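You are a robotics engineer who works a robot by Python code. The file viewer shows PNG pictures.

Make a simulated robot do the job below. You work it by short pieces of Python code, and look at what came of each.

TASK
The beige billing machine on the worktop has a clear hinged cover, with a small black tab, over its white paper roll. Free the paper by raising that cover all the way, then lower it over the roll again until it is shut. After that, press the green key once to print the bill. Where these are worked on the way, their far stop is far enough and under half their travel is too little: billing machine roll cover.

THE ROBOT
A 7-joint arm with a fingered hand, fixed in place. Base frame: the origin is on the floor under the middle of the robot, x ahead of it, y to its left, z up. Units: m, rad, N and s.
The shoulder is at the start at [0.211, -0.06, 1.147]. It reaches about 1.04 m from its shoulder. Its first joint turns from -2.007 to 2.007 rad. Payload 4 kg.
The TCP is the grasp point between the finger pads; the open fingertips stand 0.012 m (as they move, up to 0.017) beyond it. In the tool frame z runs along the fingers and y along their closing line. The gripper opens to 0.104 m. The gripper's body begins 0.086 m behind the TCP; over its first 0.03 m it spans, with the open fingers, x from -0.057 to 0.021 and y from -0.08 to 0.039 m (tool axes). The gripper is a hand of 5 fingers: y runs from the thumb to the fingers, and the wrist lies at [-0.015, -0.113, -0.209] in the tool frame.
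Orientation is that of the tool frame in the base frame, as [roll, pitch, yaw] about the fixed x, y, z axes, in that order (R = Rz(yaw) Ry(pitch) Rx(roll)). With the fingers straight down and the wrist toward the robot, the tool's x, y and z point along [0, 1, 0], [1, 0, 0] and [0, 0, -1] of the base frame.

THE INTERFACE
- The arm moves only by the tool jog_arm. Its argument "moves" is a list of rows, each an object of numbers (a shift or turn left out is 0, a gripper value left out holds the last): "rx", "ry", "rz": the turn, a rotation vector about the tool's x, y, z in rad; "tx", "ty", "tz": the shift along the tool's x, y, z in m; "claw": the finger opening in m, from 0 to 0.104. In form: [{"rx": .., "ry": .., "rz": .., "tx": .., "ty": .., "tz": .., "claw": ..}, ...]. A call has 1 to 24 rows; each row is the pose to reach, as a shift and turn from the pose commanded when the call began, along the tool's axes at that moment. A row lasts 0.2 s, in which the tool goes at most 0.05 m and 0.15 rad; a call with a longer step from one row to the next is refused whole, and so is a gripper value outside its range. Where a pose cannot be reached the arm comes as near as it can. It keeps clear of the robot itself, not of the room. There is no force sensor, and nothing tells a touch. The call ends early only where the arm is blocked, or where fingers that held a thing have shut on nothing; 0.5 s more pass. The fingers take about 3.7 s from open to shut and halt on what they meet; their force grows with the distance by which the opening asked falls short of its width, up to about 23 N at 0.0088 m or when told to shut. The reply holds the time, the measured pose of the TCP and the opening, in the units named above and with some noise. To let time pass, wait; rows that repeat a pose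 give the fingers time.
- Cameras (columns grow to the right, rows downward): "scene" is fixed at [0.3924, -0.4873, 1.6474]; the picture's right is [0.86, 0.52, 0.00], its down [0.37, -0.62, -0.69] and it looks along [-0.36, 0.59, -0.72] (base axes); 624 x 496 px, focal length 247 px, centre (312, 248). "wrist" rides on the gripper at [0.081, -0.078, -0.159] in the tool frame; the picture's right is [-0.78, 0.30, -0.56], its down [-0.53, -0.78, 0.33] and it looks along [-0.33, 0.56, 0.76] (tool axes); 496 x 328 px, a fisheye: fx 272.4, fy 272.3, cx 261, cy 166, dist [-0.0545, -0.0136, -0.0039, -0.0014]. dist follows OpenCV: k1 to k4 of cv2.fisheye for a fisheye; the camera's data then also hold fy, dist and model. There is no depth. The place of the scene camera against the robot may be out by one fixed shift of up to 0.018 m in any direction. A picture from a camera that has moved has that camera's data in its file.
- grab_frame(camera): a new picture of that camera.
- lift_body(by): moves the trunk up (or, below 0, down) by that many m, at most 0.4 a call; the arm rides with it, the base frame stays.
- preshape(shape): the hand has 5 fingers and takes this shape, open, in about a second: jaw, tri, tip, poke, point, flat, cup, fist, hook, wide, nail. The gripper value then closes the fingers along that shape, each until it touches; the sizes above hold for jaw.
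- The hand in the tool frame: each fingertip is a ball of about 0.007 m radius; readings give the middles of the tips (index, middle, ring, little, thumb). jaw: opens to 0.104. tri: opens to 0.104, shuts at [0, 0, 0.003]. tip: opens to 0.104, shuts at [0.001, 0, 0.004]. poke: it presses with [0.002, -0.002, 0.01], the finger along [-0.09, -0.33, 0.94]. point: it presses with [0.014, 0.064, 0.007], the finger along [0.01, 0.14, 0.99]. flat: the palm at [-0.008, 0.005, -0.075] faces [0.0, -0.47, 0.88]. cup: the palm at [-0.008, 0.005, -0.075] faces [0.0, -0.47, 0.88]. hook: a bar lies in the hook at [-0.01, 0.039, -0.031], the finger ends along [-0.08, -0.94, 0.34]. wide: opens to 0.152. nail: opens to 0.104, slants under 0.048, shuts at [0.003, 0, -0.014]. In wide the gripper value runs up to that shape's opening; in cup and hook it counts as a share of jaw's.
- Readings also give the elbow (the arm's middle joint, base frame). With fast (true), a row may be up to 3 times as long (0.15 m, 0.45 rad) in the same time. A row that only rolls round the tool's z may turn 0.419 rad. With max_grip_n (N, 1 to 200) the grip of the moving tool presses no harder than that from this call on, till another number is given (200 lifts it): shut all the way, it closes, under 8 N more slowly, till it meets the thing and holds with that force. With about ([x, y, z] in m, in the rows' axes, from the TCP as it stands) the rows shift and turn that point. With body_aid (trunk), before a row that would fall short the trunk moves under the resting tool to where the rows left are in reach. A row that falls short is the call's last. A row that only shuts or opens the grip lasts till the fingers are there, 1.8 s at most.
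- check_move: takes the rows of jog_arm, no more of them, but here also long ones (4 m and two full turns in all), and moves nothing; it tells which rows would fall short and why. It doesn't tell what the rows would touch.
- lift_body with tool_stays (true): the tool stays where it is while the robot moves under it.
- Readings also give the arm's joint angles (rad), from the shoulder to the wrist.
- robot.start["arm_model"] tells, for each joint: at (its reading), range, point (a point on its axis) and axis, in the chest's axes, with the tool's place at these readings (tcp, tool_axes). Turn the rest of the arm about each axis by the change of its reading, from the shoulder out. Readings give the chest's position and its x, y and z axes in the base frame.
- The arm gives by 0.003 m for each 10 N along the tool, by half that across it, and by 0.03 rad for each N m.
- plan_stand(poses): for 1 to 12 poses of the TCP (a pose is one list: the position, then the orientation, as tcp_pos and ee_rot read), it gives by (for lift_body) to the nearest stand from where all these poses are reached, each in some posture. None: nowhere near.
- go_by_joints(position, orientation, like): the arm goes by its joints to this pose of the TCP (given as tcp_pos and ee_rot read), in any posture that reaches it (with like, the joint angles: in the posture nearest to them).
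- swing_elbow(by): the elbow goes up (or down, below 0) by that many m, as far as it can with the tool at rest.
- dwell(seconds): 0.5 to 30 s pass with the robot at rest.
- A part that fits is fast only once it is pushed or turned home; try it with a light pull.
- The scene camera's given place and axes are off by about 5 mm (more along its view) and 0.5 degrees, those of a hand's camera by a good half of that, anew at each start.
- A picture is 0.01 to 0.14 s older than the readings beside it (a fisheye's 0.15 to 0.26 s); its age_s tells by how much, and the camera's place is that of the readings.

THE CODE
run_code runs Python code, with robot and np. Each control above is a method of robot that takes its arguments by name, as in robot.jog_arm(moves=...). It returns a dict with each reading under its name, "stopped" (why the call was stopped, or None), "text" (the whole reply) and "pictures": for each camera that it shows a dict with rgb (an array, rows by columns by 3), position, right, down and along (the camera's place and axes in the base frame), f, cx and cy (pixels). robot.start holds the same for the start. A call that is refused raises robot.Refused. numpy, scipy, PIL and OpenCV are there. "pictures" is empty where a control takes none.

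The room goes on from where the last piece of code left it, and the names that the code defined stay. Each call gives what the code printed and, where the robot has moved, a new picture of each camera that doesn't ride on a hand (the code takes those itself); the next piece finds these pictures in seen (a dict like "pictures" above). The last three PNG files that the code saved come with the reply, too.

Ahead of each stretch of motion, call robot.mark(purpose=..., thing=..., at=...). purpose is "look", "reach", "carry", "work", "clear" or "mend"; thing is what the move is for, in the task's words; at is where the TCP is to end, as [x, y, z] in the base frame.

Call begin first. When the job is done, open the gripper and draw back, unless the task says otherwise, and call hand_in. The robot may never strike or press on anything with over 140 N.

Request:
begin()

```text
The code runs in /workdir/runs/start0.
time_s: 0.0
tcp_pos: [0.7111, 0.1952, 1.1782]
ee_rot: [3.14, 0.001, 1.57]
width: 0.104
shape: jaw
fingertips: [[0.0064, 0.058, 0.003], [-0.0101, 0.0591, 0.0044], [-0.0279, 0.0593, 0.0004], [-0.0426, 0.0577, -0.0196], [-0.0001, -0.0586, 0.0023]]
joint angles: [-0.518, 0.182, 0.044, 1.957, -0.688, 0.541, 1.075]
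elbow: [0.3108, -0.0018, 1.5571]
trunk travel left (down, up): [-0.682, 0.228]
chest position: [0.2112, -0.0, 1.1472]
chest axes: [[1.0, -0.0002, -0.0008], [0.0002, 1.0, -0.0001], [0.0008, 0.0001, 1.0]]
at 0 s; pictures: scene
```

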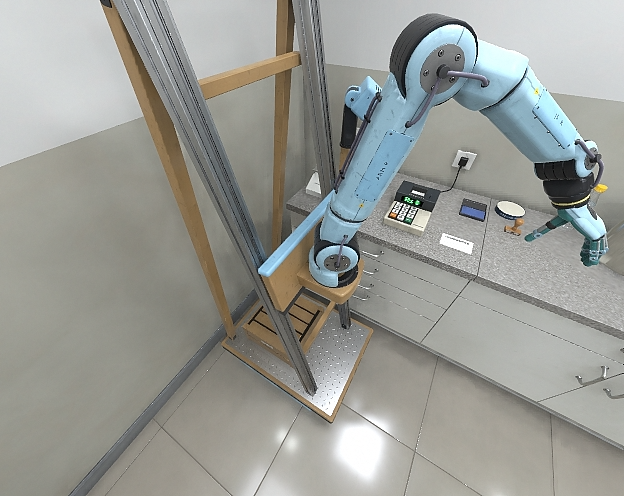

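```python
from PIL import Image
import cv2
print(robot.start.keys())
print(robot.start['arm_model'])
s=robot.grab_frame(camera='scene')['pictures']['scene']
w=robot.grab_frame(camera='wrist')['pictures']['wrist']
print({k:v for k,v in s.items() if k!='rgb'})
print({k:v for k,v in w.items() if k!='rgb'})
Image.fromarray(s['rgb'][140:280,360:540]).resize((1260,980),Image.BICUBIC).save('s.png')
Image.fromarray(w['rgb']).resize((992,656),Image.BICUBIC).save('w.png')
```

```text
dict_keys(['stopped', 'text', 'time_s', 'tcp_pos', 'ee_rot', 'width', 'shape', 'fingertips', 'joint angles', 'elbow', 'trunk travel left (down, up)', 'chest position', 'chest axes', 'pictures', 'arm_model'])
{'at': [-0.51836, 0.18134, 0.04398, 1.95721, -0.68836, 0.5407, 1.07547], 'range': [[-1.95477, 1.95477], [-0.31416, 2.70526], [-2.56563, 2.56563], [0.03491, 2.56563], [-2.86234, 2.86234], [-2.00713, 2.00713], [-3.00197, 3.00197]], 'point': [[-0.0008, -0.0601, -0.0995], [-0.0009, -0.0602, 0.0005], [0.0189, -0.0488, 0.1257], [0.0985, -0.0013, 0.4104], [0.2025, 0.0644, 0.3796], [0.3845, 0.1802, 0.2424], [0.4267, 0.1802, 0.1865]], 'axis': [[0.0008, 0.0001, -1.0], [-0.4955, 0.8686, -0.0003], [0.1558, 0.0892, 0.9837], [-0.5325, 0.8464, 0.0076], [0.7119, 0.4528, -0.5369], [-0.7021, 0.4755, -0.53], [0.6024, -0.0001, -0.7982]], 'slides': [False, False, False, False, False, False, False], 'tcp': [0.4981, 0.1952, 0.0332], 'tool_axes': [[0.0002, 1.0, 0.0], [1.0, -0.0002, 0.0008], [0.0008, 0.0, -1.0]]}
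{'position': array([ 0.3924, -0.4873,  1.6474]), 'right': array([0.8567, 0.5159, 0.    ]), 'down': array([ 0.3736, -0.6204, -0.6896]), 'along': array([-0.3557,  0.5907, -0.7242]), 'f': 247.3, 'cx': 312.0, 'cy': 248.0, 'age_s': 0.036}
{'position': array([0.6331, 0.2767, 1.3373]), 'right': array([ 0.2963, -0.7759,  0.5568]), 'down': array([-0.7773, -0.5348, -0.3316]), 'along': array([ 0.555 , -0.3346, -0.7616]), 'f': 272.4, 'cx': 261.0, 'cy': 166.0, 'fy': 272.3, 'dist': array([-0.0545, -0.0136, -0.0039, -0.0014]), 'model': 'fisheye', 'age_s': 0.218}
at 0 s; pictures: s.png, w.png
```

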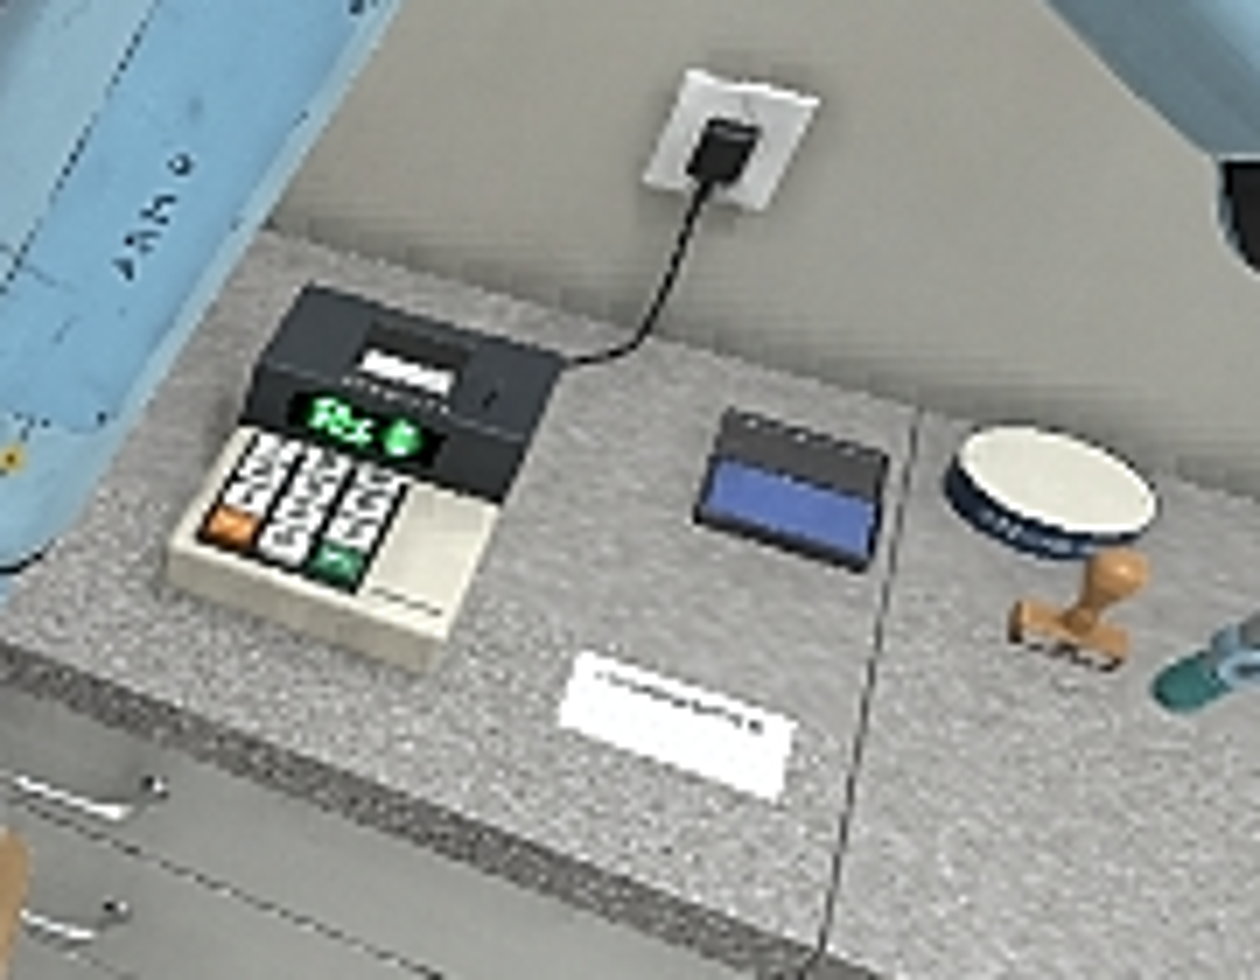

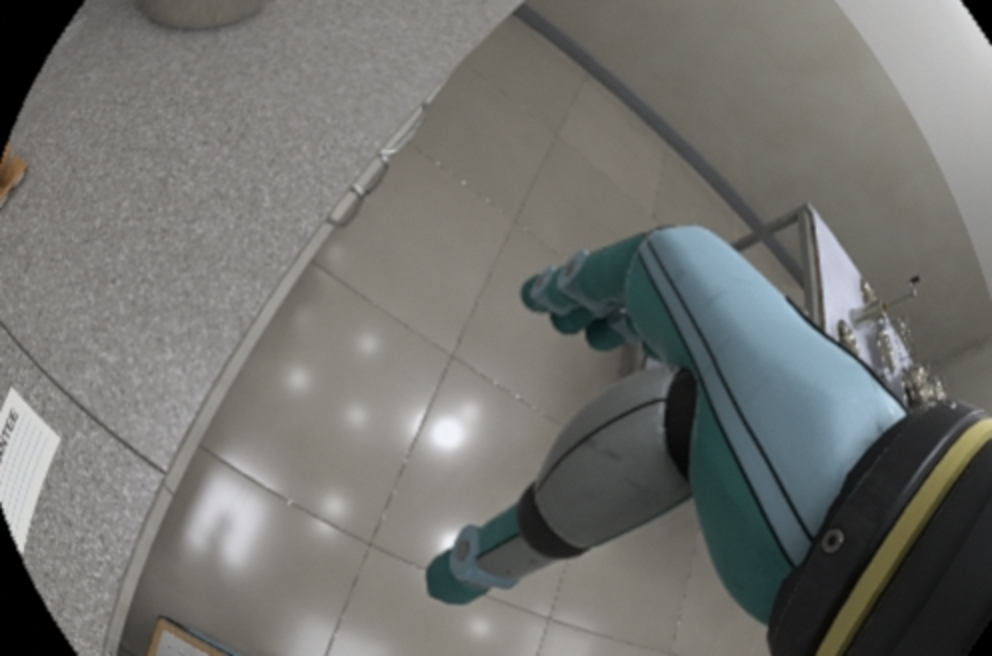

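```python
from scipy.spatial.transform import Rotation as Rot
np.set_printoptions(precision=4,suppress=True)
def ray(c,u,v):
    if c.get('model')=='fisheye':
        K=np.array([[c['f'],0,c['cx']],[0,c['fy'],c['cy']],[0,0,1.]])
        p=cv2.fisheye.undistortPoints(np.array([[[u,v]]],float),K,np.array(c['dist'],float))[0,0]
    else: p=[(u-c['cx'])/c['f'],(v-c['cy'])/c['f']]
    d=p[0]*np.array(c['right'])+p[1]*np.array(c['down'])+np.array(c['along'])
    return np.array(c['position']),d/np.linalg.norm(d)
def proj(c,P):
    P=np.atleast_2d(P)-c['position']
    q=np.stack([P@c['right'],P@c['down'],P@c['along']],1)
    if c.get('model')=='fisheye':
        r=np.hypot(q[:,0],q[:,1]);th=np.arctan2(r,q[:,2]);k=c['dist']
        td=th*(1+k[0]*th**2+k[1]*th**4+k[2]*th**6+k[3]*th**8)
        return np.stack([c['cx']+c['f']*td*q[:,0]/np.maximum(r,1e-9),c['cy']+c['fy']*td*q[:,1]/np.maximum(r,1e-9)],1)
    return np.stack([c['cx']+c['f']*q[:,0]/q[:,2],c['cy']+c['f']*q[:,1]/q[:,2]],1)
def tri(rs):
    A=np.zeros((3,3));b=np.zeros(3)
    for o,d in rs:
        M=np.eye(3)-np.outer(d,d);A+=M;b+=M@o
    p=np.linalg.solve(A,b)
    return p,[round(float(np.linalg.norm(np.cross(p-o,d))),4) for o,d in rs]
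def onz(c,u,v,z):
    o,d=ray(c,u,v);return o+d*(z-o[2])/d[2]
S=lambda x,y:(360+(x+.5)/7-.5,140+(y+.5)/7-.5)
s0,w0=s,w
for a,b in [((822,945),(163,470)),((780,800),(60,438)),((797,718),(12,388))]:
    print(tri([ray(s,*S(*a)),ray(w,b[0]/2-.25,b[1]/2-.25)]))
imgs=[robot.grab_frame(camera='scene')['pictures']['scene']['rgb'].astype(float) for i in range(8)]
av=np.mean(imgs,0).astype(np.uint8); s0av=av
Image.fromarray(av[170:245,375:450]).resize((1050,1050),Image.LANCZOS).save('s.png')
```

```text
(array([0.6427, 0.3269, 0.8964]), [0.0098, 0.0098])
(array([0.6071, 0.422 , 0.9014]), [0.0103, 0.0103])
(array([0.606 , 0.4888, 0.9086]), [0.012, 0.012])
at 0 s; pictures: s.png
```

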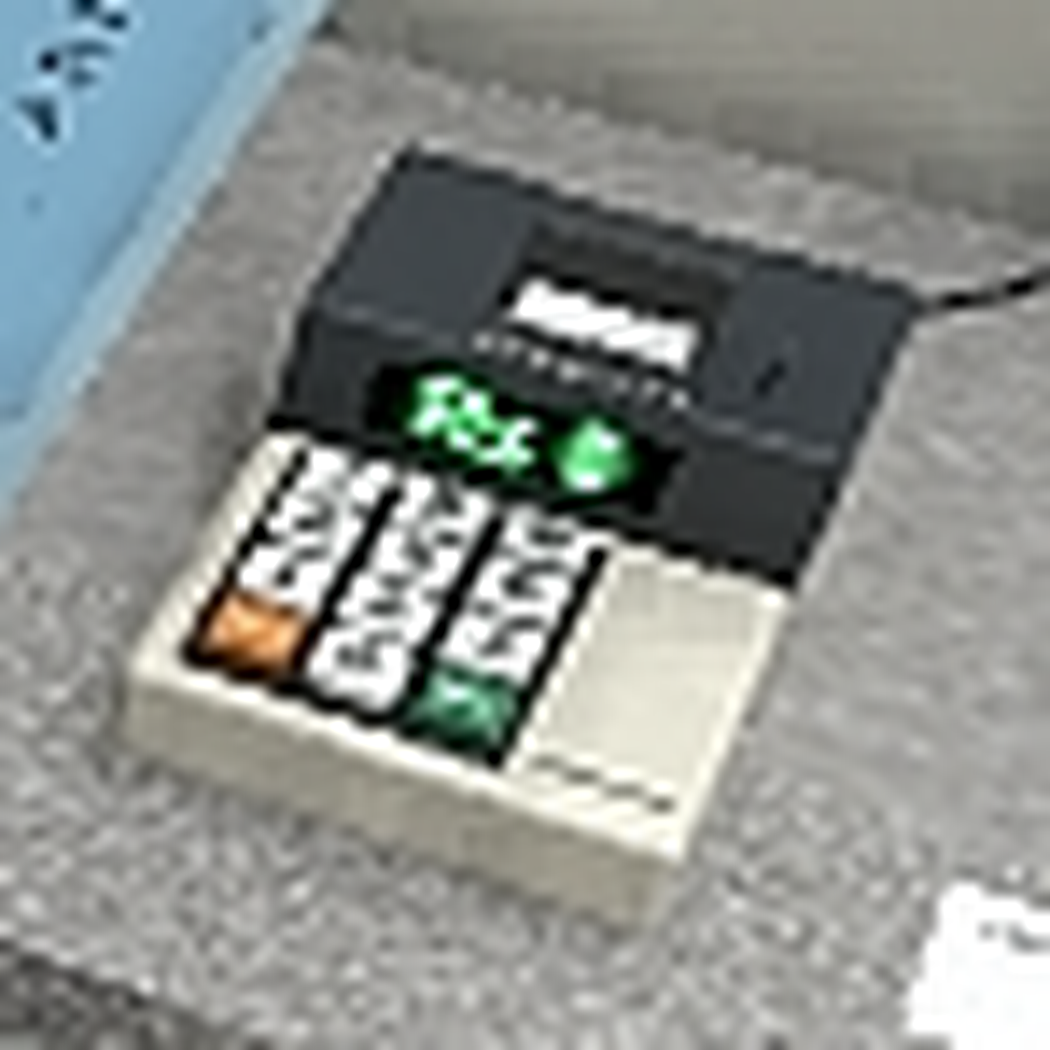

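```python
S2=lambda x,y:(375+(x+.5)/14-.5,170+(y+.5)/14-.5)
for n,p,zs in [('FLbot',(135,745),[.9]),('FRbot',(650,930),[.9]),('FLtop',(130,665),[.93,.94,.95]),('FRtop',(682,858),[.93,.94,.95]),('stepR',(792,592),[.94,.95]),('stepL',(268,432),[.94,.95]),('topFR',(840,458),[.98,.99,1.0]),('topFL',(308,308),[.98,.99,1.0]),('topBR',(920,295),[.98,.99,1.0]),('topBL',(408,148),[.98,.99,1.0]),('tab',(775,372),[.99,1.0,1.01]),('green',(462,705),[.95,.96]),('roll',(603,325),[.99])]:
    for z in zs: print(n,onz(s,*S2(*p),z))
for p in [(270,225),(918,405),(1260,500),(0,630),(822,945)]: print(p,onz(s,*S(*p),.9))
```

```text
FLbot [0.228  0.4325 0.9   ]
FRbot [0.3963 0.4306 0.9   ]
FLtop [0.2196 0.4329 0.93  ]
FLtop [0.222  0.4201 0.94  ]
FLtop [0.2244 0.4073 0.95  ]
FRtop [0.3964 0.4312 0.93  ]
FRtop [0.3963 0.4184 0.94  ]
FRtop [0.3963 0.4056 0.95  ]
stepR [0.395  0.5681 0.94  ]
stepR [0.3949 0.5532 0.95  ]
stepL [0.2194 0.5659 0.94  ]
stepL [0.2218 0.551  0.95  ]
topFR [0.392  0.5878 0.98  ]
topFR [0.392  0.5717 0.99  ]
topFR [0.392  0.5556 1.    ]
topFL [0.2179 0.5828 0.98  ]
topFL [0.2206 0.5668 0.99  ]
topFL [0.2232 0.5507 1.    ]
topBR [0.3946 0.6983 0.98  ]
topBR [0.3946 0.6806 0.99  ]
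topBR [0.3946 0.6628 1.    ]
topBL [0.2169 0.7009 0.98  ]
topBL [0.2195 0.6831 0.99  ]
topBL [0.2221 0.6653 1.    ]
tab [0.3633 0.6095 0.99  ]
tab [0.3637 0.5928 1.    ]
tab [0.3641 0.5761 1.01  ]
green [0.3198 0.4419 0.95  ]
green [0.3209 0.4286 0.96  ]
roll [0.3079 0.6077 0.99  ]
(270, 225) [0.1403 0.9181 0.9   ]
(918, 405) [0.6321 0.9101 0.9   ]
(1260, 500) [0.8458 0.9067 0.9   ]
(0, 630) [0.1494 0.3305 0.9   ]
(822, 945) [0.6321 0.3256 0.9   ]
at 0 s; pictures: none, as the robot has not moved
```

```python
from scipy.spatial.transform import Slerp
cmdP=np.array(robot.start['tcp_pos']);cmdR=Rot.from_euler('xyz',[np.pi,0,np.pi/2])
def Rdown(yawdeg):  # yaw = heading of tool y in base
    return Rot.from_euler('z',yawdeg,degrees=True)*Rot.from_euler('xyz',[np.pi,0,np.pi/2])
def rows_of(poses):
    out=[]
    for q in poses:
        t=cmdR.inv().apply(np.array(q[0])-cmdP);r=(cmdR.inv()*q[1]).as_rotvec()
        d=dict(tx=t[0],ty=t[1],tz=t[2],rx=r[0],ry=r[1],rz=r[2])
        if len(q)>2 and q[2] is not None:d['claw']=q[2]
        out.append({k:float(v) for k,v in d.items()})
    return out
def line(P,R,step=0.035,astep=0.11,claw=None,P0=None,R0=None,n=None,ease=True):
    P0=cmdP if P0 is None else np.array(P0);R0=cmdR if R0 is None else R0
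    P=np.array(P,float)
    if n is None:n=int(max(1,np.ceil(np.linalg.norm(P-P0)/step),np.ceil((R0.inv()*R).magnitude()/astep)))
    sl=Slerp([0,1],Rot.concatenate([R0,R]));out=[]
    for i in range(1,n+1):
        u=i/n
        if ease:u=0.5*u+0.5*(3*u*u-2*u**3)
        out.append((P0+(P-P0)*u,sl(min(u,1)),claw))
    return out
last=None
def show(r):
    print({k:r[k] for k in ['stopped','time_s','tcp_pos','ee_rot','width','joint angles','elbow','chest position']})
    print('tips',r['fingertips'])
def run(poses,**kw):
    global cmdP,cmdR,last
    r=robot.jog_arm(moves=rows_of(poses),**kw);last=r
    cmdP=np.array(poses[-1][0],float);cmdR=poses[-1][1]
    show(r)
    print('err',np.array(r['tcp_pos'])-cmdP,(Rot.from_euler('xyz',r['ee_rot'])*cmdR.inv()).as_rotvec())
    if r['stopped']:print(r['text'])
    return r
def chk(poses):
    print(robot.check_move(moves=rows_of(poses))['text'])
def snap(cam='wrist',n=4):
    cs=[robot.grab_frame(camera=cam)['pictures'][cam] for i in range(n+1)][1:]
    c=dict(cs[-1]);c['rgb']=np.mean([x['rgb'].astype(float) for x in cs],0).round().astype(np.uint8)
    for k in ['position','right','down','along']:c[k]=np.mean([x[k] for x in cs],0)
    return c
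def save(c,name,box=None,k=2,gam=1):
    im=c['rgb']
    if box:im=im[box[1]:box[3],box[0]:box[2]]
    im=(255*(im/255.)**gam).astype(np.uint8)
    Image.fromarray(im).resize((im.shape[1]*k,im.shape[0]*k),Image.BICUBIC).save(name)
p=line([0.43,0.52,1.12],Rdown(80))
print(len(p));chk(p)
```

```text
13
every row is in reach
fingertips at the last pose, as now bent (base frame): [[0.433, 0.578, 1.118], [0.45, 0.576, 1.117], [0.467, 0.573, 1.121], [0.481, 0.569, 1.14], [0.419, 0.462, 1.119]]
at 0 s; pictures: scene
```

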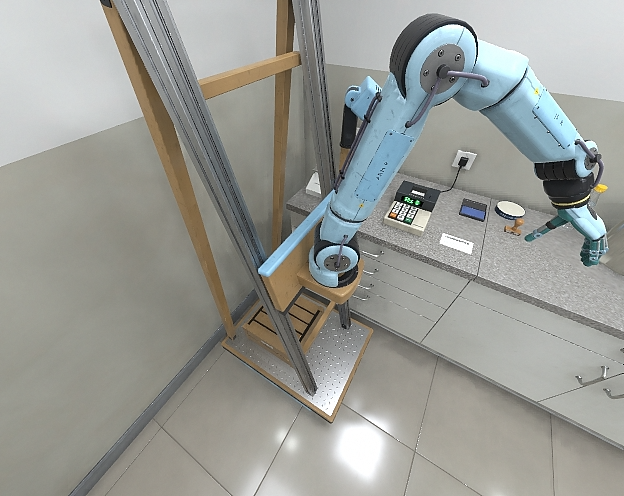

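```python
robot.mark(purpose='reach',thing='billing machine roll cover',at=[0.43,0.52,1.12])
run(p)
w1=snap();save(w1,'w.png',k=3)
s1=snap('scene')
```

```text
{'stopped': None, 'time_s': 3.9, 'tcp_pos': [0.4291, 0.52, 1.1206], 'ee_rot': [-3.136, 0.0, 2.967], 'width': 0.104, 'joint angles': [-0.59, 0.45, 0.71, 1.859, -0.468, 0.325, 0.159], 'elbow': [0.3736, 0.0798, 1.5159], 'chest position': [0.2111, 0.0005, 1.1472]}
tips [[0.0064, 0.058, 0.003], [-0.0101, 0.0591, 0.0044], [-0.0279, 0.0593, 0.0004], [-0.0426, 0.0577, -0.0196], [-0.0001, -0.0586, 0.0023]]
err [-0.0009  0.      0.0006] [-0.0055  0.001  -0.0001]
at 4 s; pictures: scene, w.png
```

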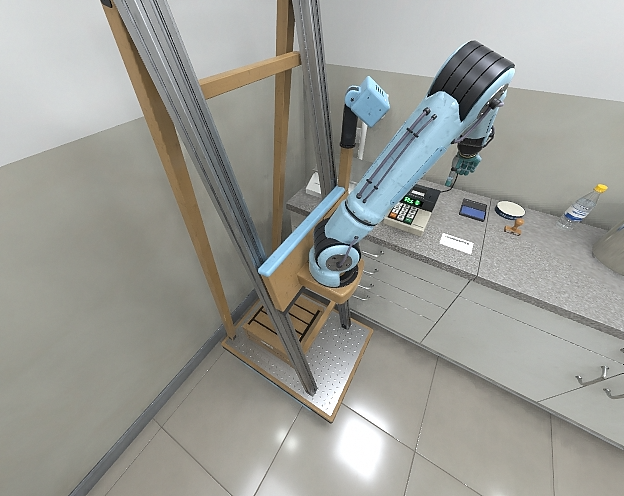

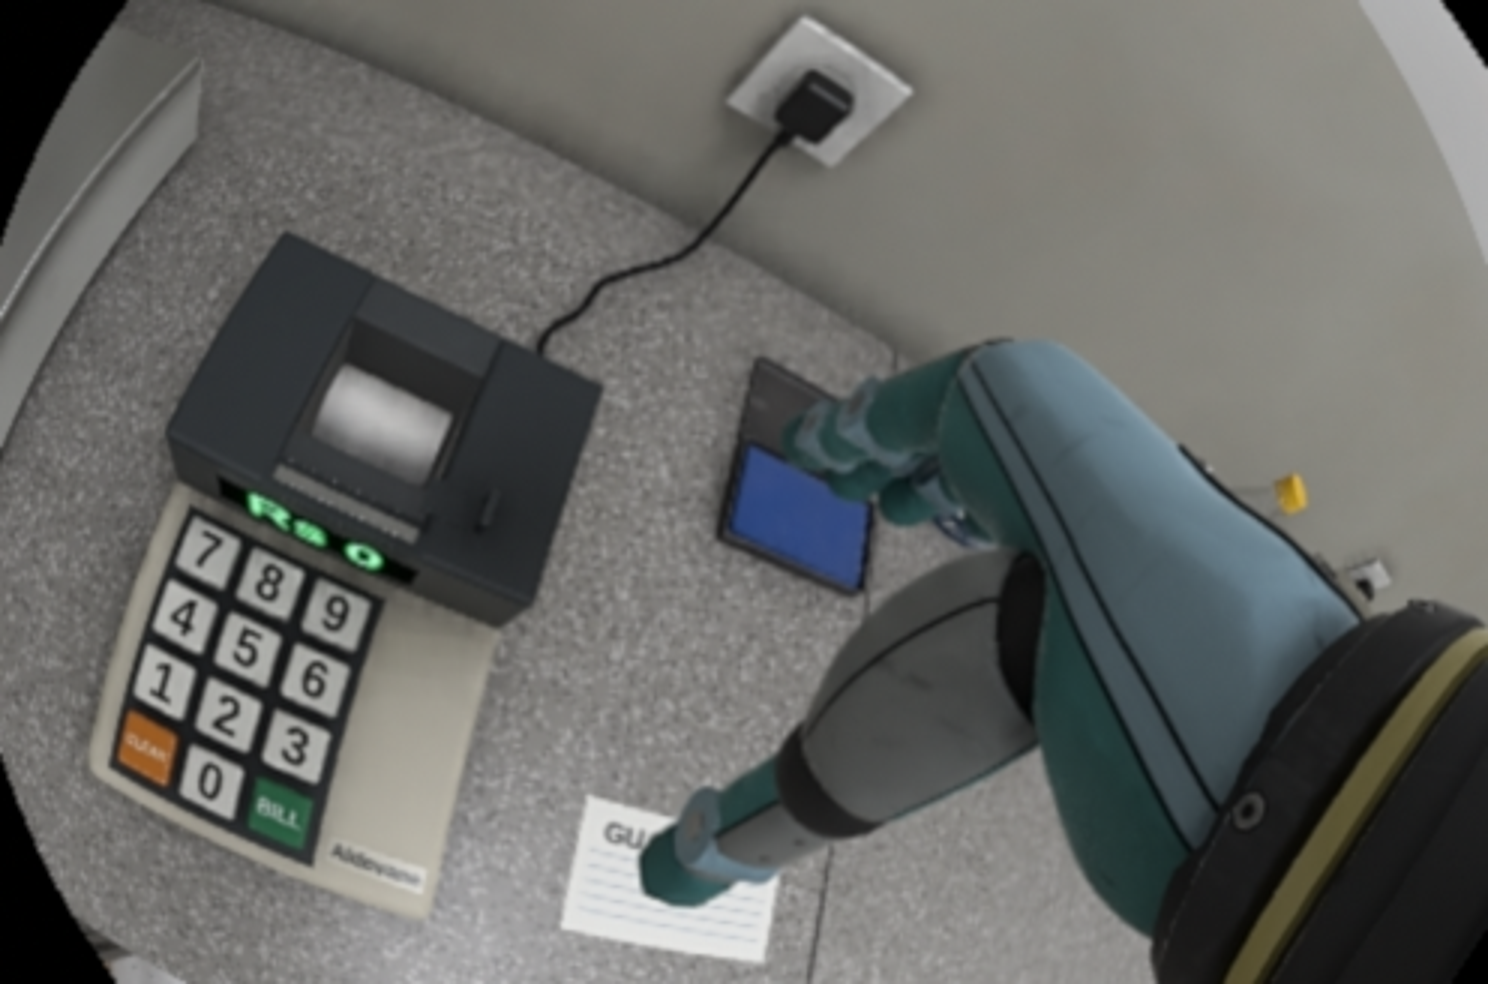

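```python
w1=snap(n=12)
save(w1,'w.png',box=(50,70,210,220),k=8,gam=0.55)
W=lambda x,y:((x+.5)/3-.5,(y+.5)/3-.5)
for n,a,b in [('FRtop',(682,858),(428,918)),('FLtop',(130,665),(90,770)),('topFR',(840,458),(530,600)),('topFL',(308,308),(167,432)),('topBR',(920,295),(603,385)),('topBL',(408,148),(286,232)),('tab',(775,372),(487,510)),('green',(462,705),(280,815)),('orange',(252,632),(147,745))]:
    print(n,tri([ray(s0,*S2(*a)),ray(w1,*W(*b))]))
print(w1['position'])
```

```text
FRtop (array([0.3971, 0.4191, 0.9397]), [0.0008, 0.0008])
FLtop (array([0.2291, 0.4179, 0.9397]), [0.007, 0.007])
topFR (array([0.393 , 0.5481, 1.005 ]), [0.001, 0.001])
topFL (array([0.23  , 0.5522, 0.9962]), [0.0076, 0.0076])
topBR (array([0.3941, 0.6408, 1.0122]), [0.0005, 0.0005])
topBL (array([0.2327, 0.6473, 1.0067]), [0.0086, 0.0086])
tab (array([0.3658, 0.57  , 1.0141]), [0.0015, 0.0015])
green (array([0.3239, 0.4406, 0.9511]), [0.004, 0.004])
orange (array([0.258 , 0.4426, 0.9492]), [0.006, 0.006])
[0.3356 0.4584 1.2811]
at 4 s; pictures: w.png
```

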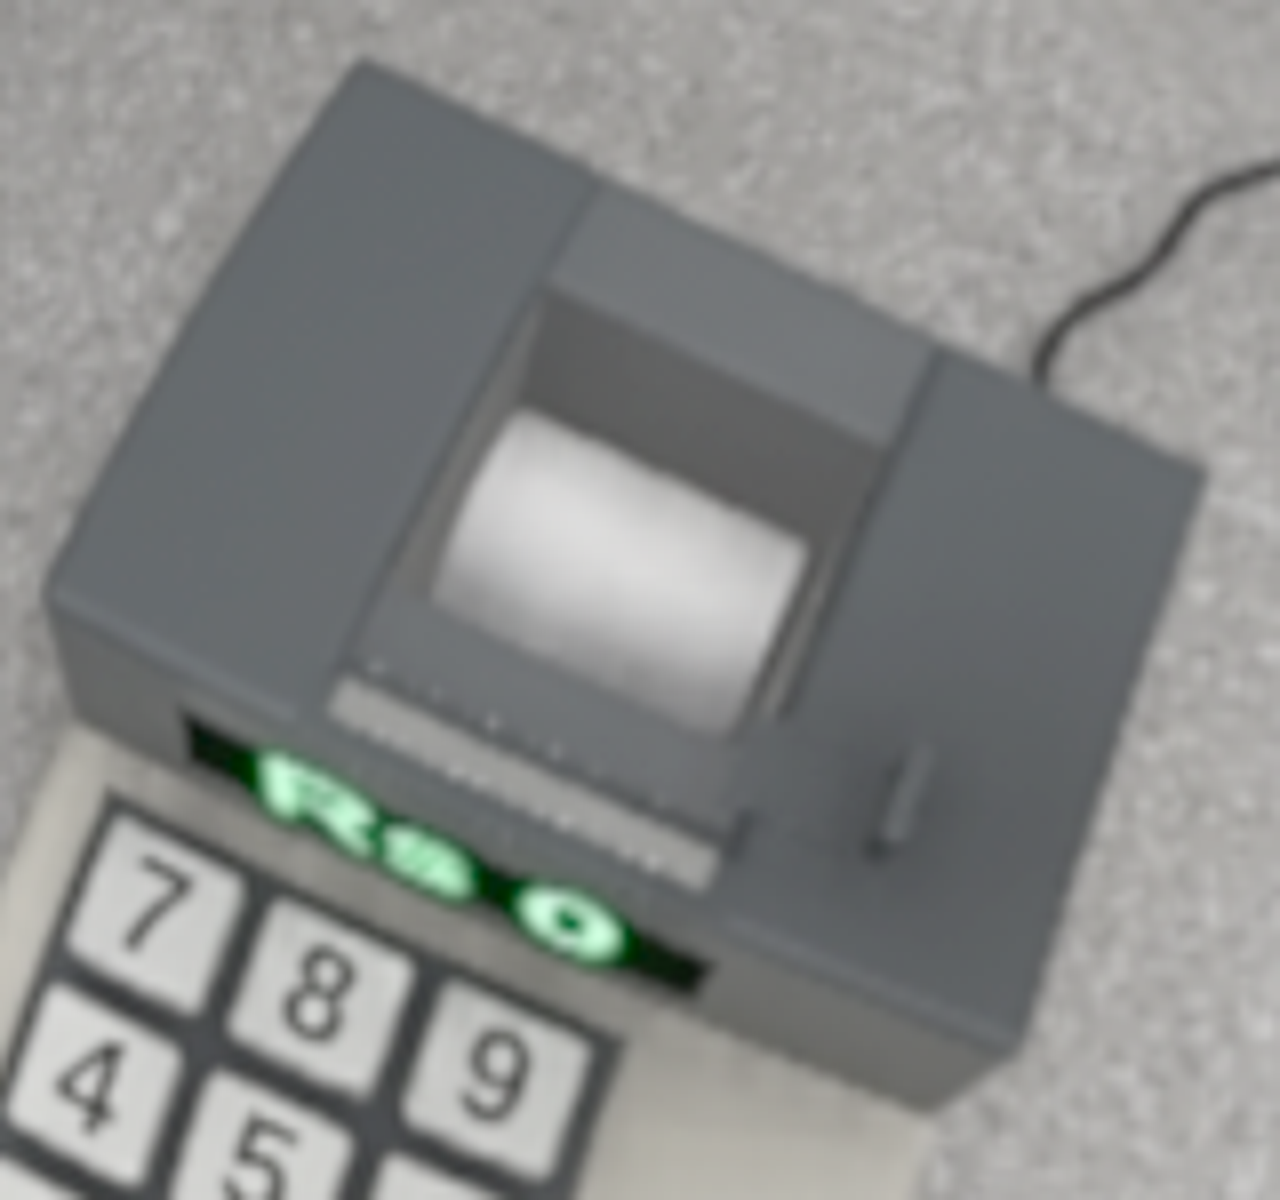

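```python
def snapf(cam='wrist',n=16):
    cs=[robot.grab_frame(camera=cam)['pictures'][cam] for i in range(n+1)][1:]
    c=dict(cs[-1]);c['fl']=np.mean([x['rgb'].astype(np.float32) for x in cs],0);c['rgb']=c['fl'].round().astype(np.uint8)
    for k in ['position','right','down','along']:c[k]=np.mean([x[k] for x in cs],0)
    return c
def stretch(c,name,box,k,lo,hi):
    im=c.get('fl',c['rgb']).astype(np.float32)[box[1]:box[3],box[0]:box[2]]
    im=cv2.resize(im,None,fx=k,fy=k,interpolation=cv2.INTER_CUBIC)
    im=np.clip((im-lo)/(hi-lo),0,1)*255
    im=im.astype(np.uint8)
    if name:Image.fromarray(im).save(name)
    return im
w1=snapf(n=30)
stretch(w1,'w.png',(80,80,210,210),9,20,75);
stretch(dict(rgb=s0av),'s.png',(390,175,445,215),20,30,100);
```

```text
at 4 s; pictures: w.png, s.png
```

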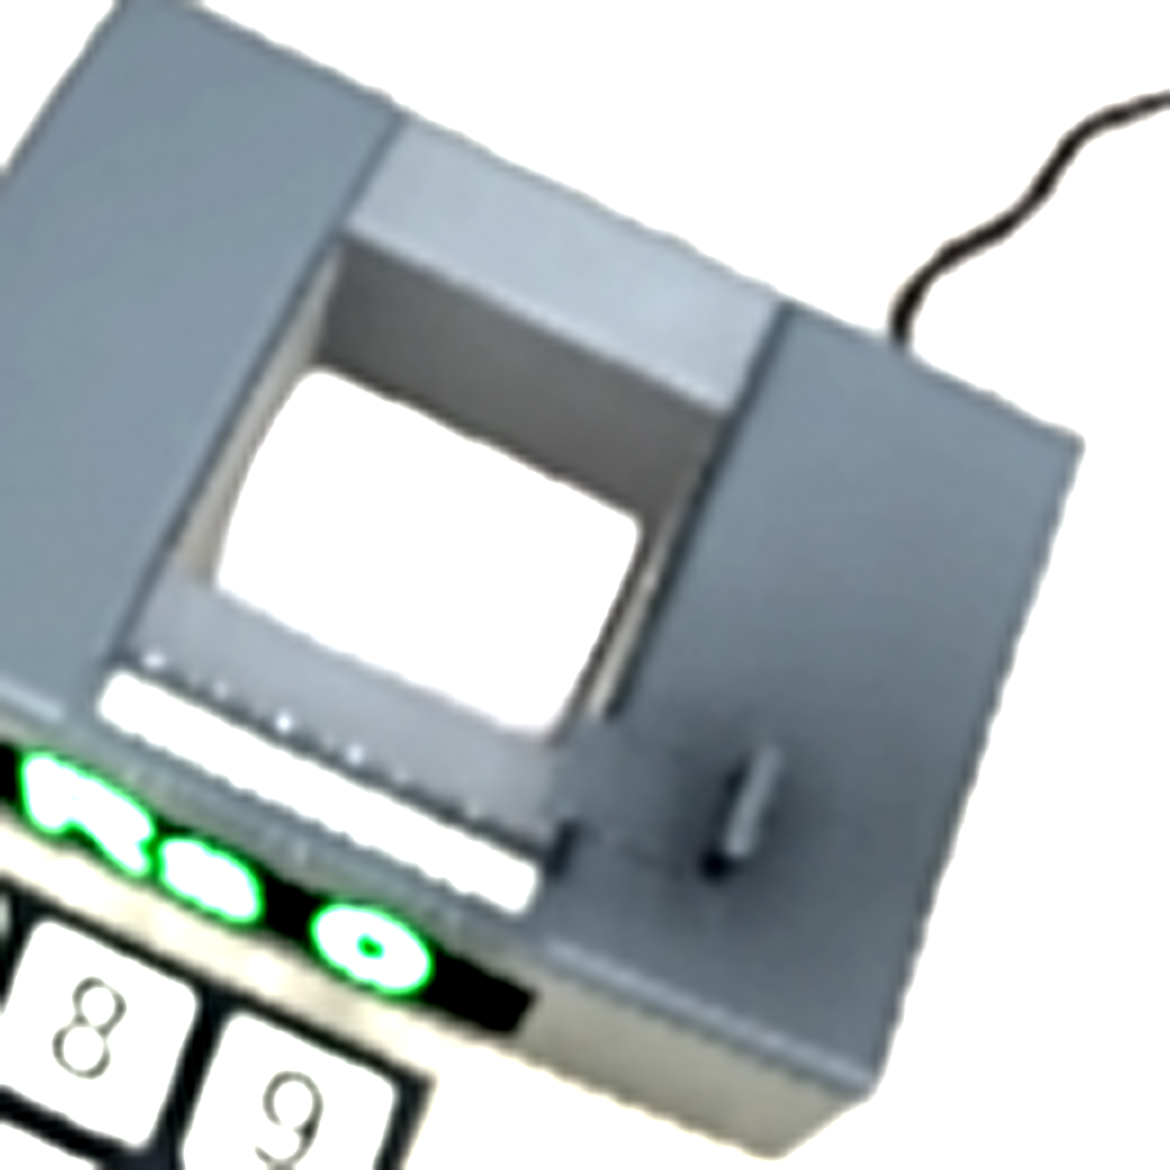

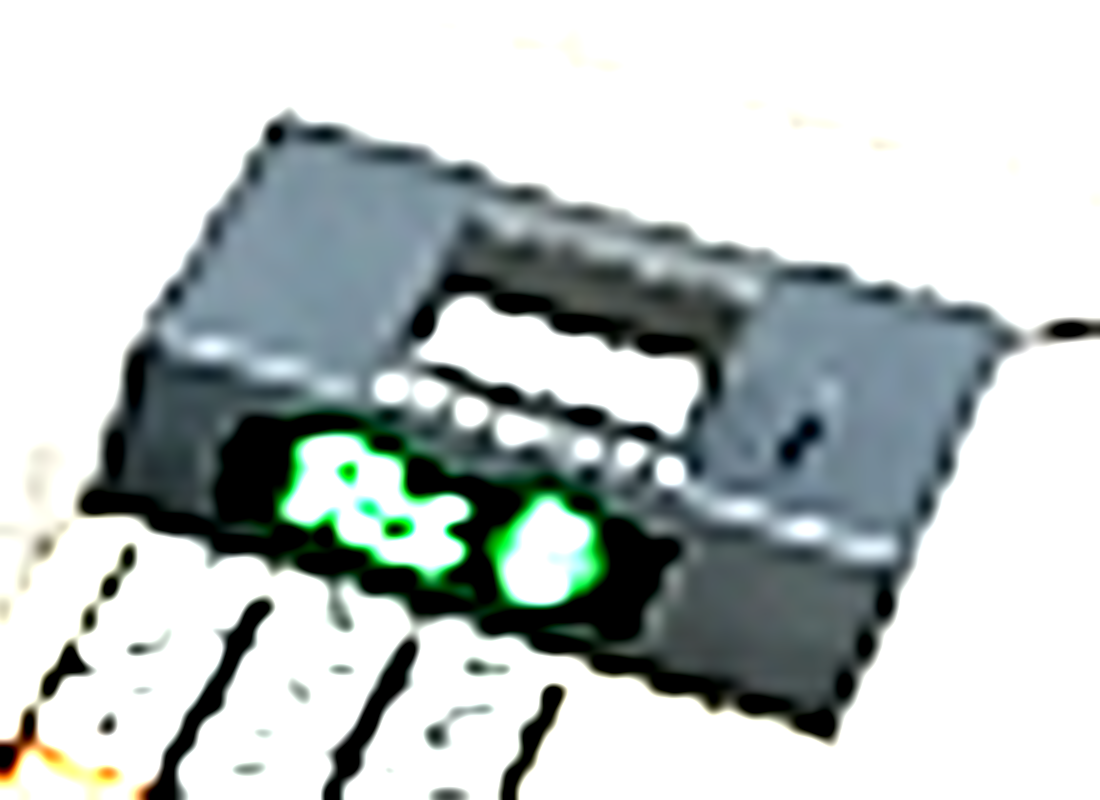

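```python
def Rt(tilt,yaw=0): # tilt<0: hand leans toward the robot side (-y)
    return Rot.from_euler('x',-tilt,degrees=True)*Rdown(yaw)
print(Rt(-20).apply([0,0,-1]))
robot.mark(purpose='reach',thing='black tab of the roll cover',at=[0.367,0.55,1.075])
r=robot.preshape(shape='tip');show(r)
chk([([0.367,0.55,1.075],Rt(-20)),([0.367,0.57,1.015],Rt(-20)),([0.367,0.60,1.07],Rt(0)),([0.367,0.67,1.085],Rt(25)),([0.367,0.69,1.08],Rt(35))])
w=snap();save(w,'w.png',k=2)
```

```text
[-0.     -0.342   0.9397]
{'stopped': None, 'time_s': 4.8, 'tcp_pos': [0.429, 0.5199, 1.1207], 'ee_rot': [-3.136, 0.0, 2.967], 'width': 0.0981, 'joint angles': [-0.592, 0.45, 0.71, 1.859, -0.468, 0.325, 0.159], 'elbow': [0.3728, 0.0787, 1.5156], 'chest position': [0.2112, 0.0005, 1.1472]}
tips [[0.0, 0.0572, 0.0026], [-0.0097, -0.0026, -0.0463], [-0.0258, -0.0075, -0.0533], [-0.0369, -0.0088, -0.0546], [-0.0001, -0.0586, 0.0023]]
would fall short: row 4, 5 (row 4: the arm is stretched; short by 0.007 m and 0.035 rad; no clear posture reaches the last pose from here; with body_aid the robot looks for a place from which the rows are in reach)
fingertips at the last pose, as now bent (base frame): [[0.424, 0.689, 1.08], [0.362, 0.709, 1.124], [0.359, 0.701, 1.14], [0.357, 0.695, 1.15], [0.306, 0.689, 1.08]]
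at 6 s; pictures: scene, w.png
```

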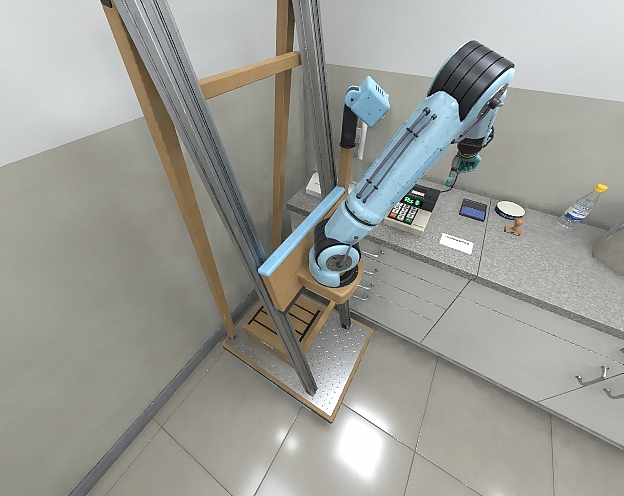

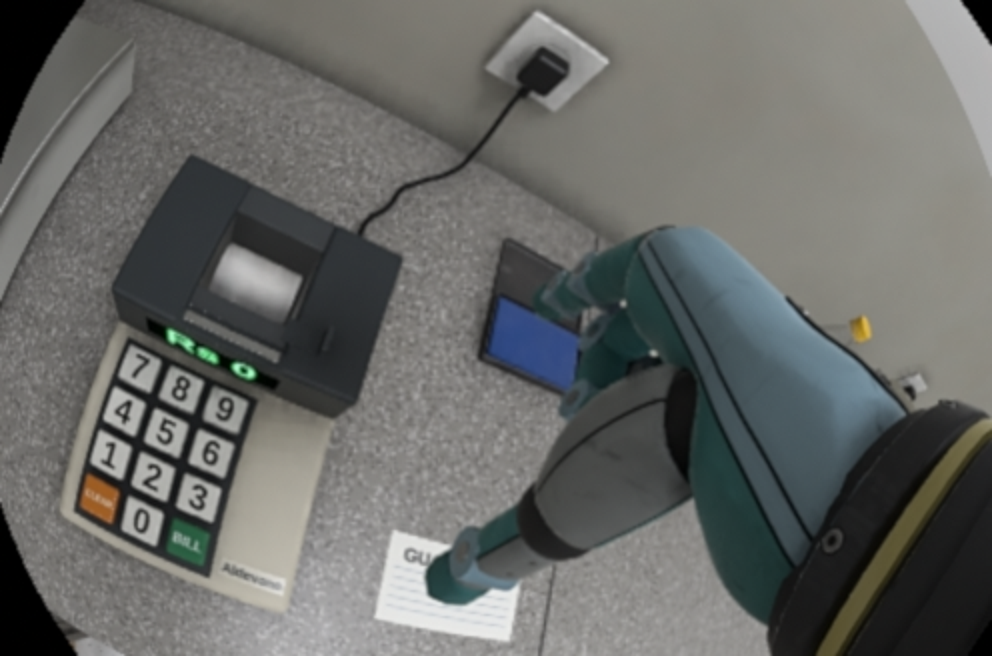

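```python
Rg=Rt(-35)
pre=np.array([0.367,0.57,1.017])-0.07*Rg.apply([0,0,1]);print(pre)
t=robot.check_move(moves=rows_of([(pre,Rg),([0.367,0.57,1.015],Rg),([0.367,0.60,1.07],Rt(-15)),([0.367,0.67,1.085],Rt(5)),([0.367,0.70,1.075],Rt(8))]))['text'];print(t)
if t.startswith('every row'):
    robot.mark(purpose='reach',thing='black tab of the roll cover',at=pre.tolist())
    run(line(pre,Rg,claw=0.034))
    w2=snapf(n=20);save(w2,'w.png',k=3,gam=0.7)
    s2=snapf('scene',6)
```

```text
[0.367  0.5298 1.0743]
every row is in reach
fingertips at the last pose, as now bent (base frame): [[0.424, 0.7, 1.074], [0.362, 0.698, 1.124], [0.359, 0.683, 1.134], [0.357, 0.672, 1.143], [0.306, 0.7, 1.074]]
{'stopped': None, 'time_s': 13.0, 'tcp_pos': [0.3664, 0.5292, 1.0755], 'ee_rot': [-3.138, -0.61, 1.572], 'width': 0.0333, 'joint angles': [-1.491, 0.408, -0.012, 2.107, 1.517, -0.585, -0.021], 'elbow': [0.2276, 0.1444, 1.5193], 'chest position': [0.213, 0.0005, 1.1464]}
tips [[-0.0001, 0.0244, 0.0038], [-0.0089, -0.0045, -0.0468], [-0.0251, -0.0067, -0.0547], [-0.0351, -0.0081, -0.062], [0.0, -0.0245, 0.003]]
err [-0.0006 -0.0006  0.0012] [-0.0009  0.0029  0.0033]
at 13 s; pictures: scene, w.png
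```

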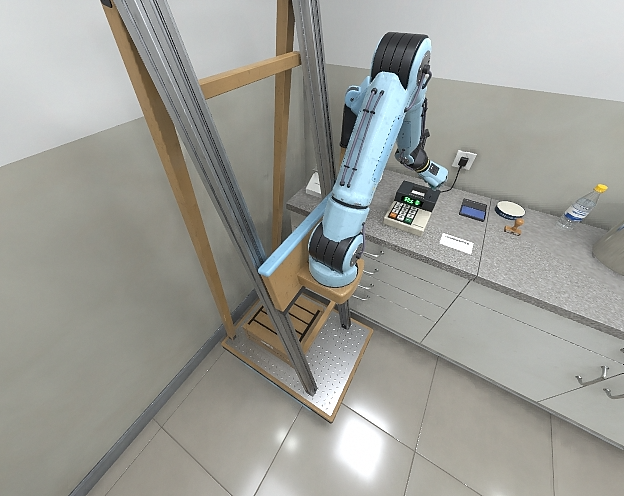

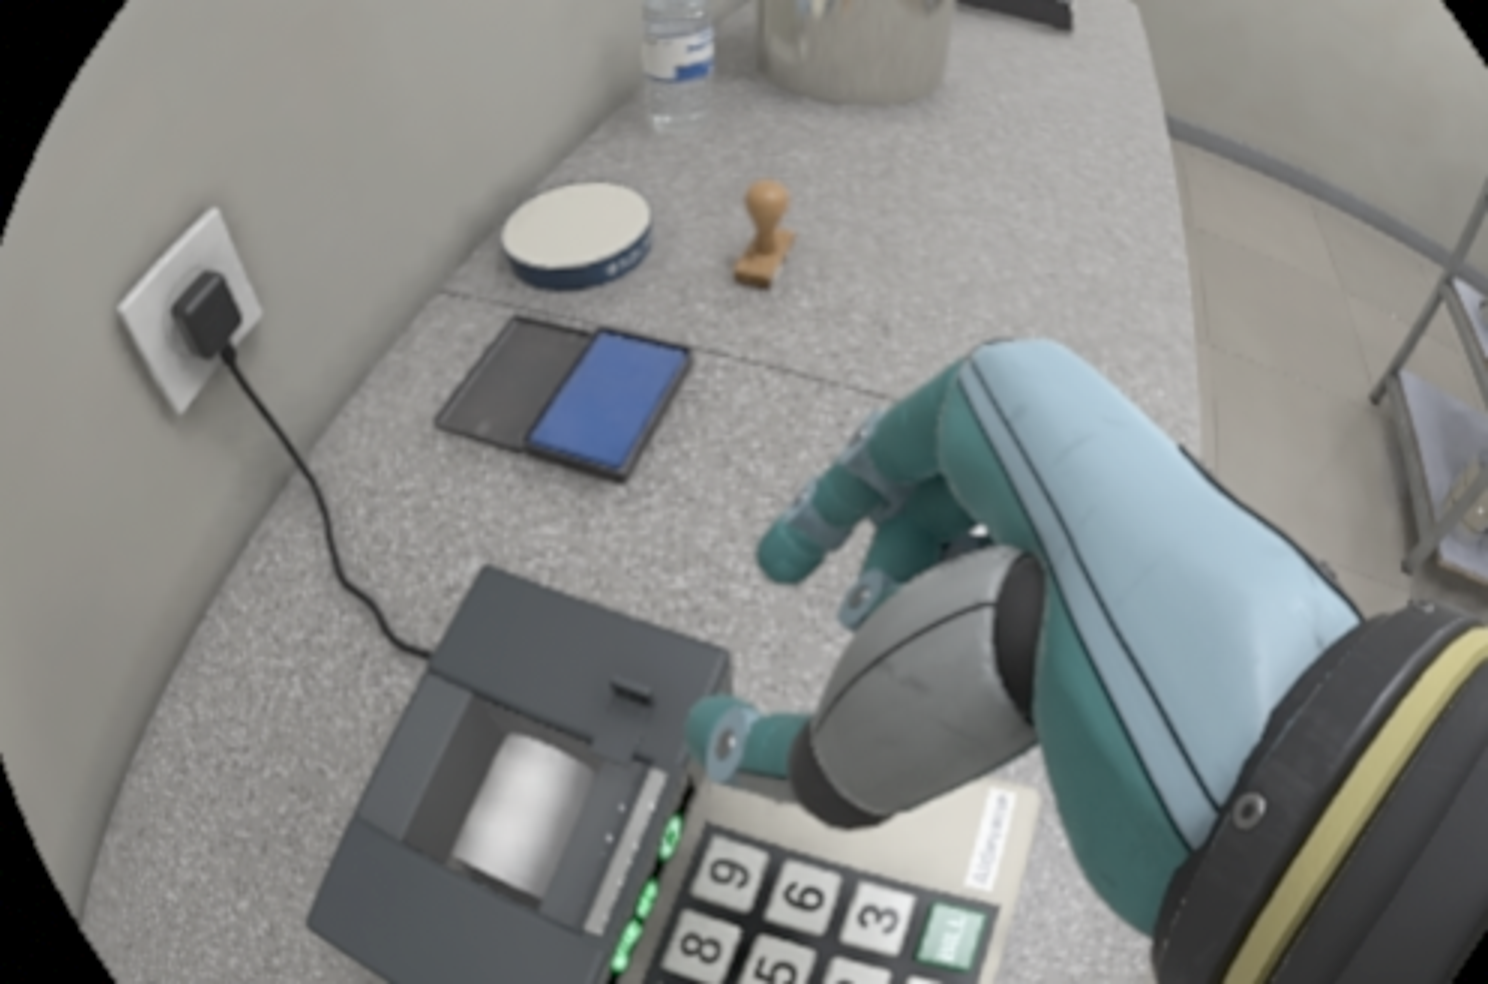

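```python
r2=last
stretch(w2,'a.png',(130,180,250,300),10,15,75);
pairs={'topFR':((530,600),(727,650)),'topBR':((603,385),(485,565)),'topBL':((286,232),(308,922)),'tab':((489,506),(632,686)),'green':((280,815),(952,935)),
'k9':((337,612),(730,873)),'k3':((296,746),(877,915)),'k6':((315,679),(803,895)),'k8':((271,582),(700,950)),
'sockTL':((805,15),(118,310)),'sockTR':((914,91),(214,208)),'sockBR':((831,168),(262,312)),'sockBL':((727,102),(179,414)),
'padFL':((718,538),(623,480)),'padBL':((759,357),(436,425)),'padFR':((863,594),(693,350)),'seam':((897,352),(440,292))}
for n,(a,b) in pairs.items(): print(n,tri([ray(w1,*W(*a)),ray(w2,*W(*b))]))
Rm=Rot.from_euler('xyz',r2['ee_rot'])
print(proj(w2,Rm.apply(np.array(r2['fingertips'])[[0,4]])+r2['tcp_pos'])*3+1)
save(s2,'s.png',box=(370,140,470,240),k=10)
print((proj(s2,Rm.apply(np.array(r2['fingertips'])[[0,4]])+r2['tcp_pos'])-[370,140]+.5)*10)
```

```text
topFR (array([0.3993, 0.5565, 0.9841]), [0.0014, 0.0014])
topBR (array([0.3985, 0.6554, 0.9929]), [0.0015, 0.0015])
topBL (array([0.2393, 0.6553, 0.997 ]), [0.0037, 0.0037])
tab (array([0.3698, 0.5793, 0.9999]), [0.0014, 0.0014])
green (array([0.3283, 0.4403, 0.9139]), [0.0019, 0.0019])
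k9 (array([0.3284, 0.5344, 0.9301]), [0.0018, 0.0018])
k3 (array([0.3285, 0.4733, 0.9217]), [0.0025, 0.0025])
k6 (array([0.3285, 0.5042, 0.9251]), [0.0024, 0.0024])
k8 (array([0.294 , 0.5364, 0.9198]), [0.0018, 0.0018])
sockTL (array([0.3955, 0.8265, 1.1059]), [0.0012, 0.0012])
sockTR (array([0.4655, 0.8286, 1.1035]), [0.0009, 0.0009])
sockBR (array([0.4627, 0.8223, 1.0375]), [0.0025, 0.0025])
sockBL (array([0.3937, 0.8223, 1.0389]), [0.0027, 0.0027])
padFL (array([0.5098, 0.6586, 0.9021]), [0.0023, 0.0023])
padBL (array([0.4988, 0.7712, 0.9248]), [0.0016, 0.0016])
padFR (array([0.6079, 0.6566, 0.9102]), [0.0003, 0.0003])
seam (array([0.6033, 0.8402, 0.9238]), [0.0015, 0.0015])
[[794.3724 567.0903]
 [734.8849 739.4405]]
[[697.2708 512.2277]
 [576.3262 477.0777]]
at 13 s; pictures: a.png, s.png
```

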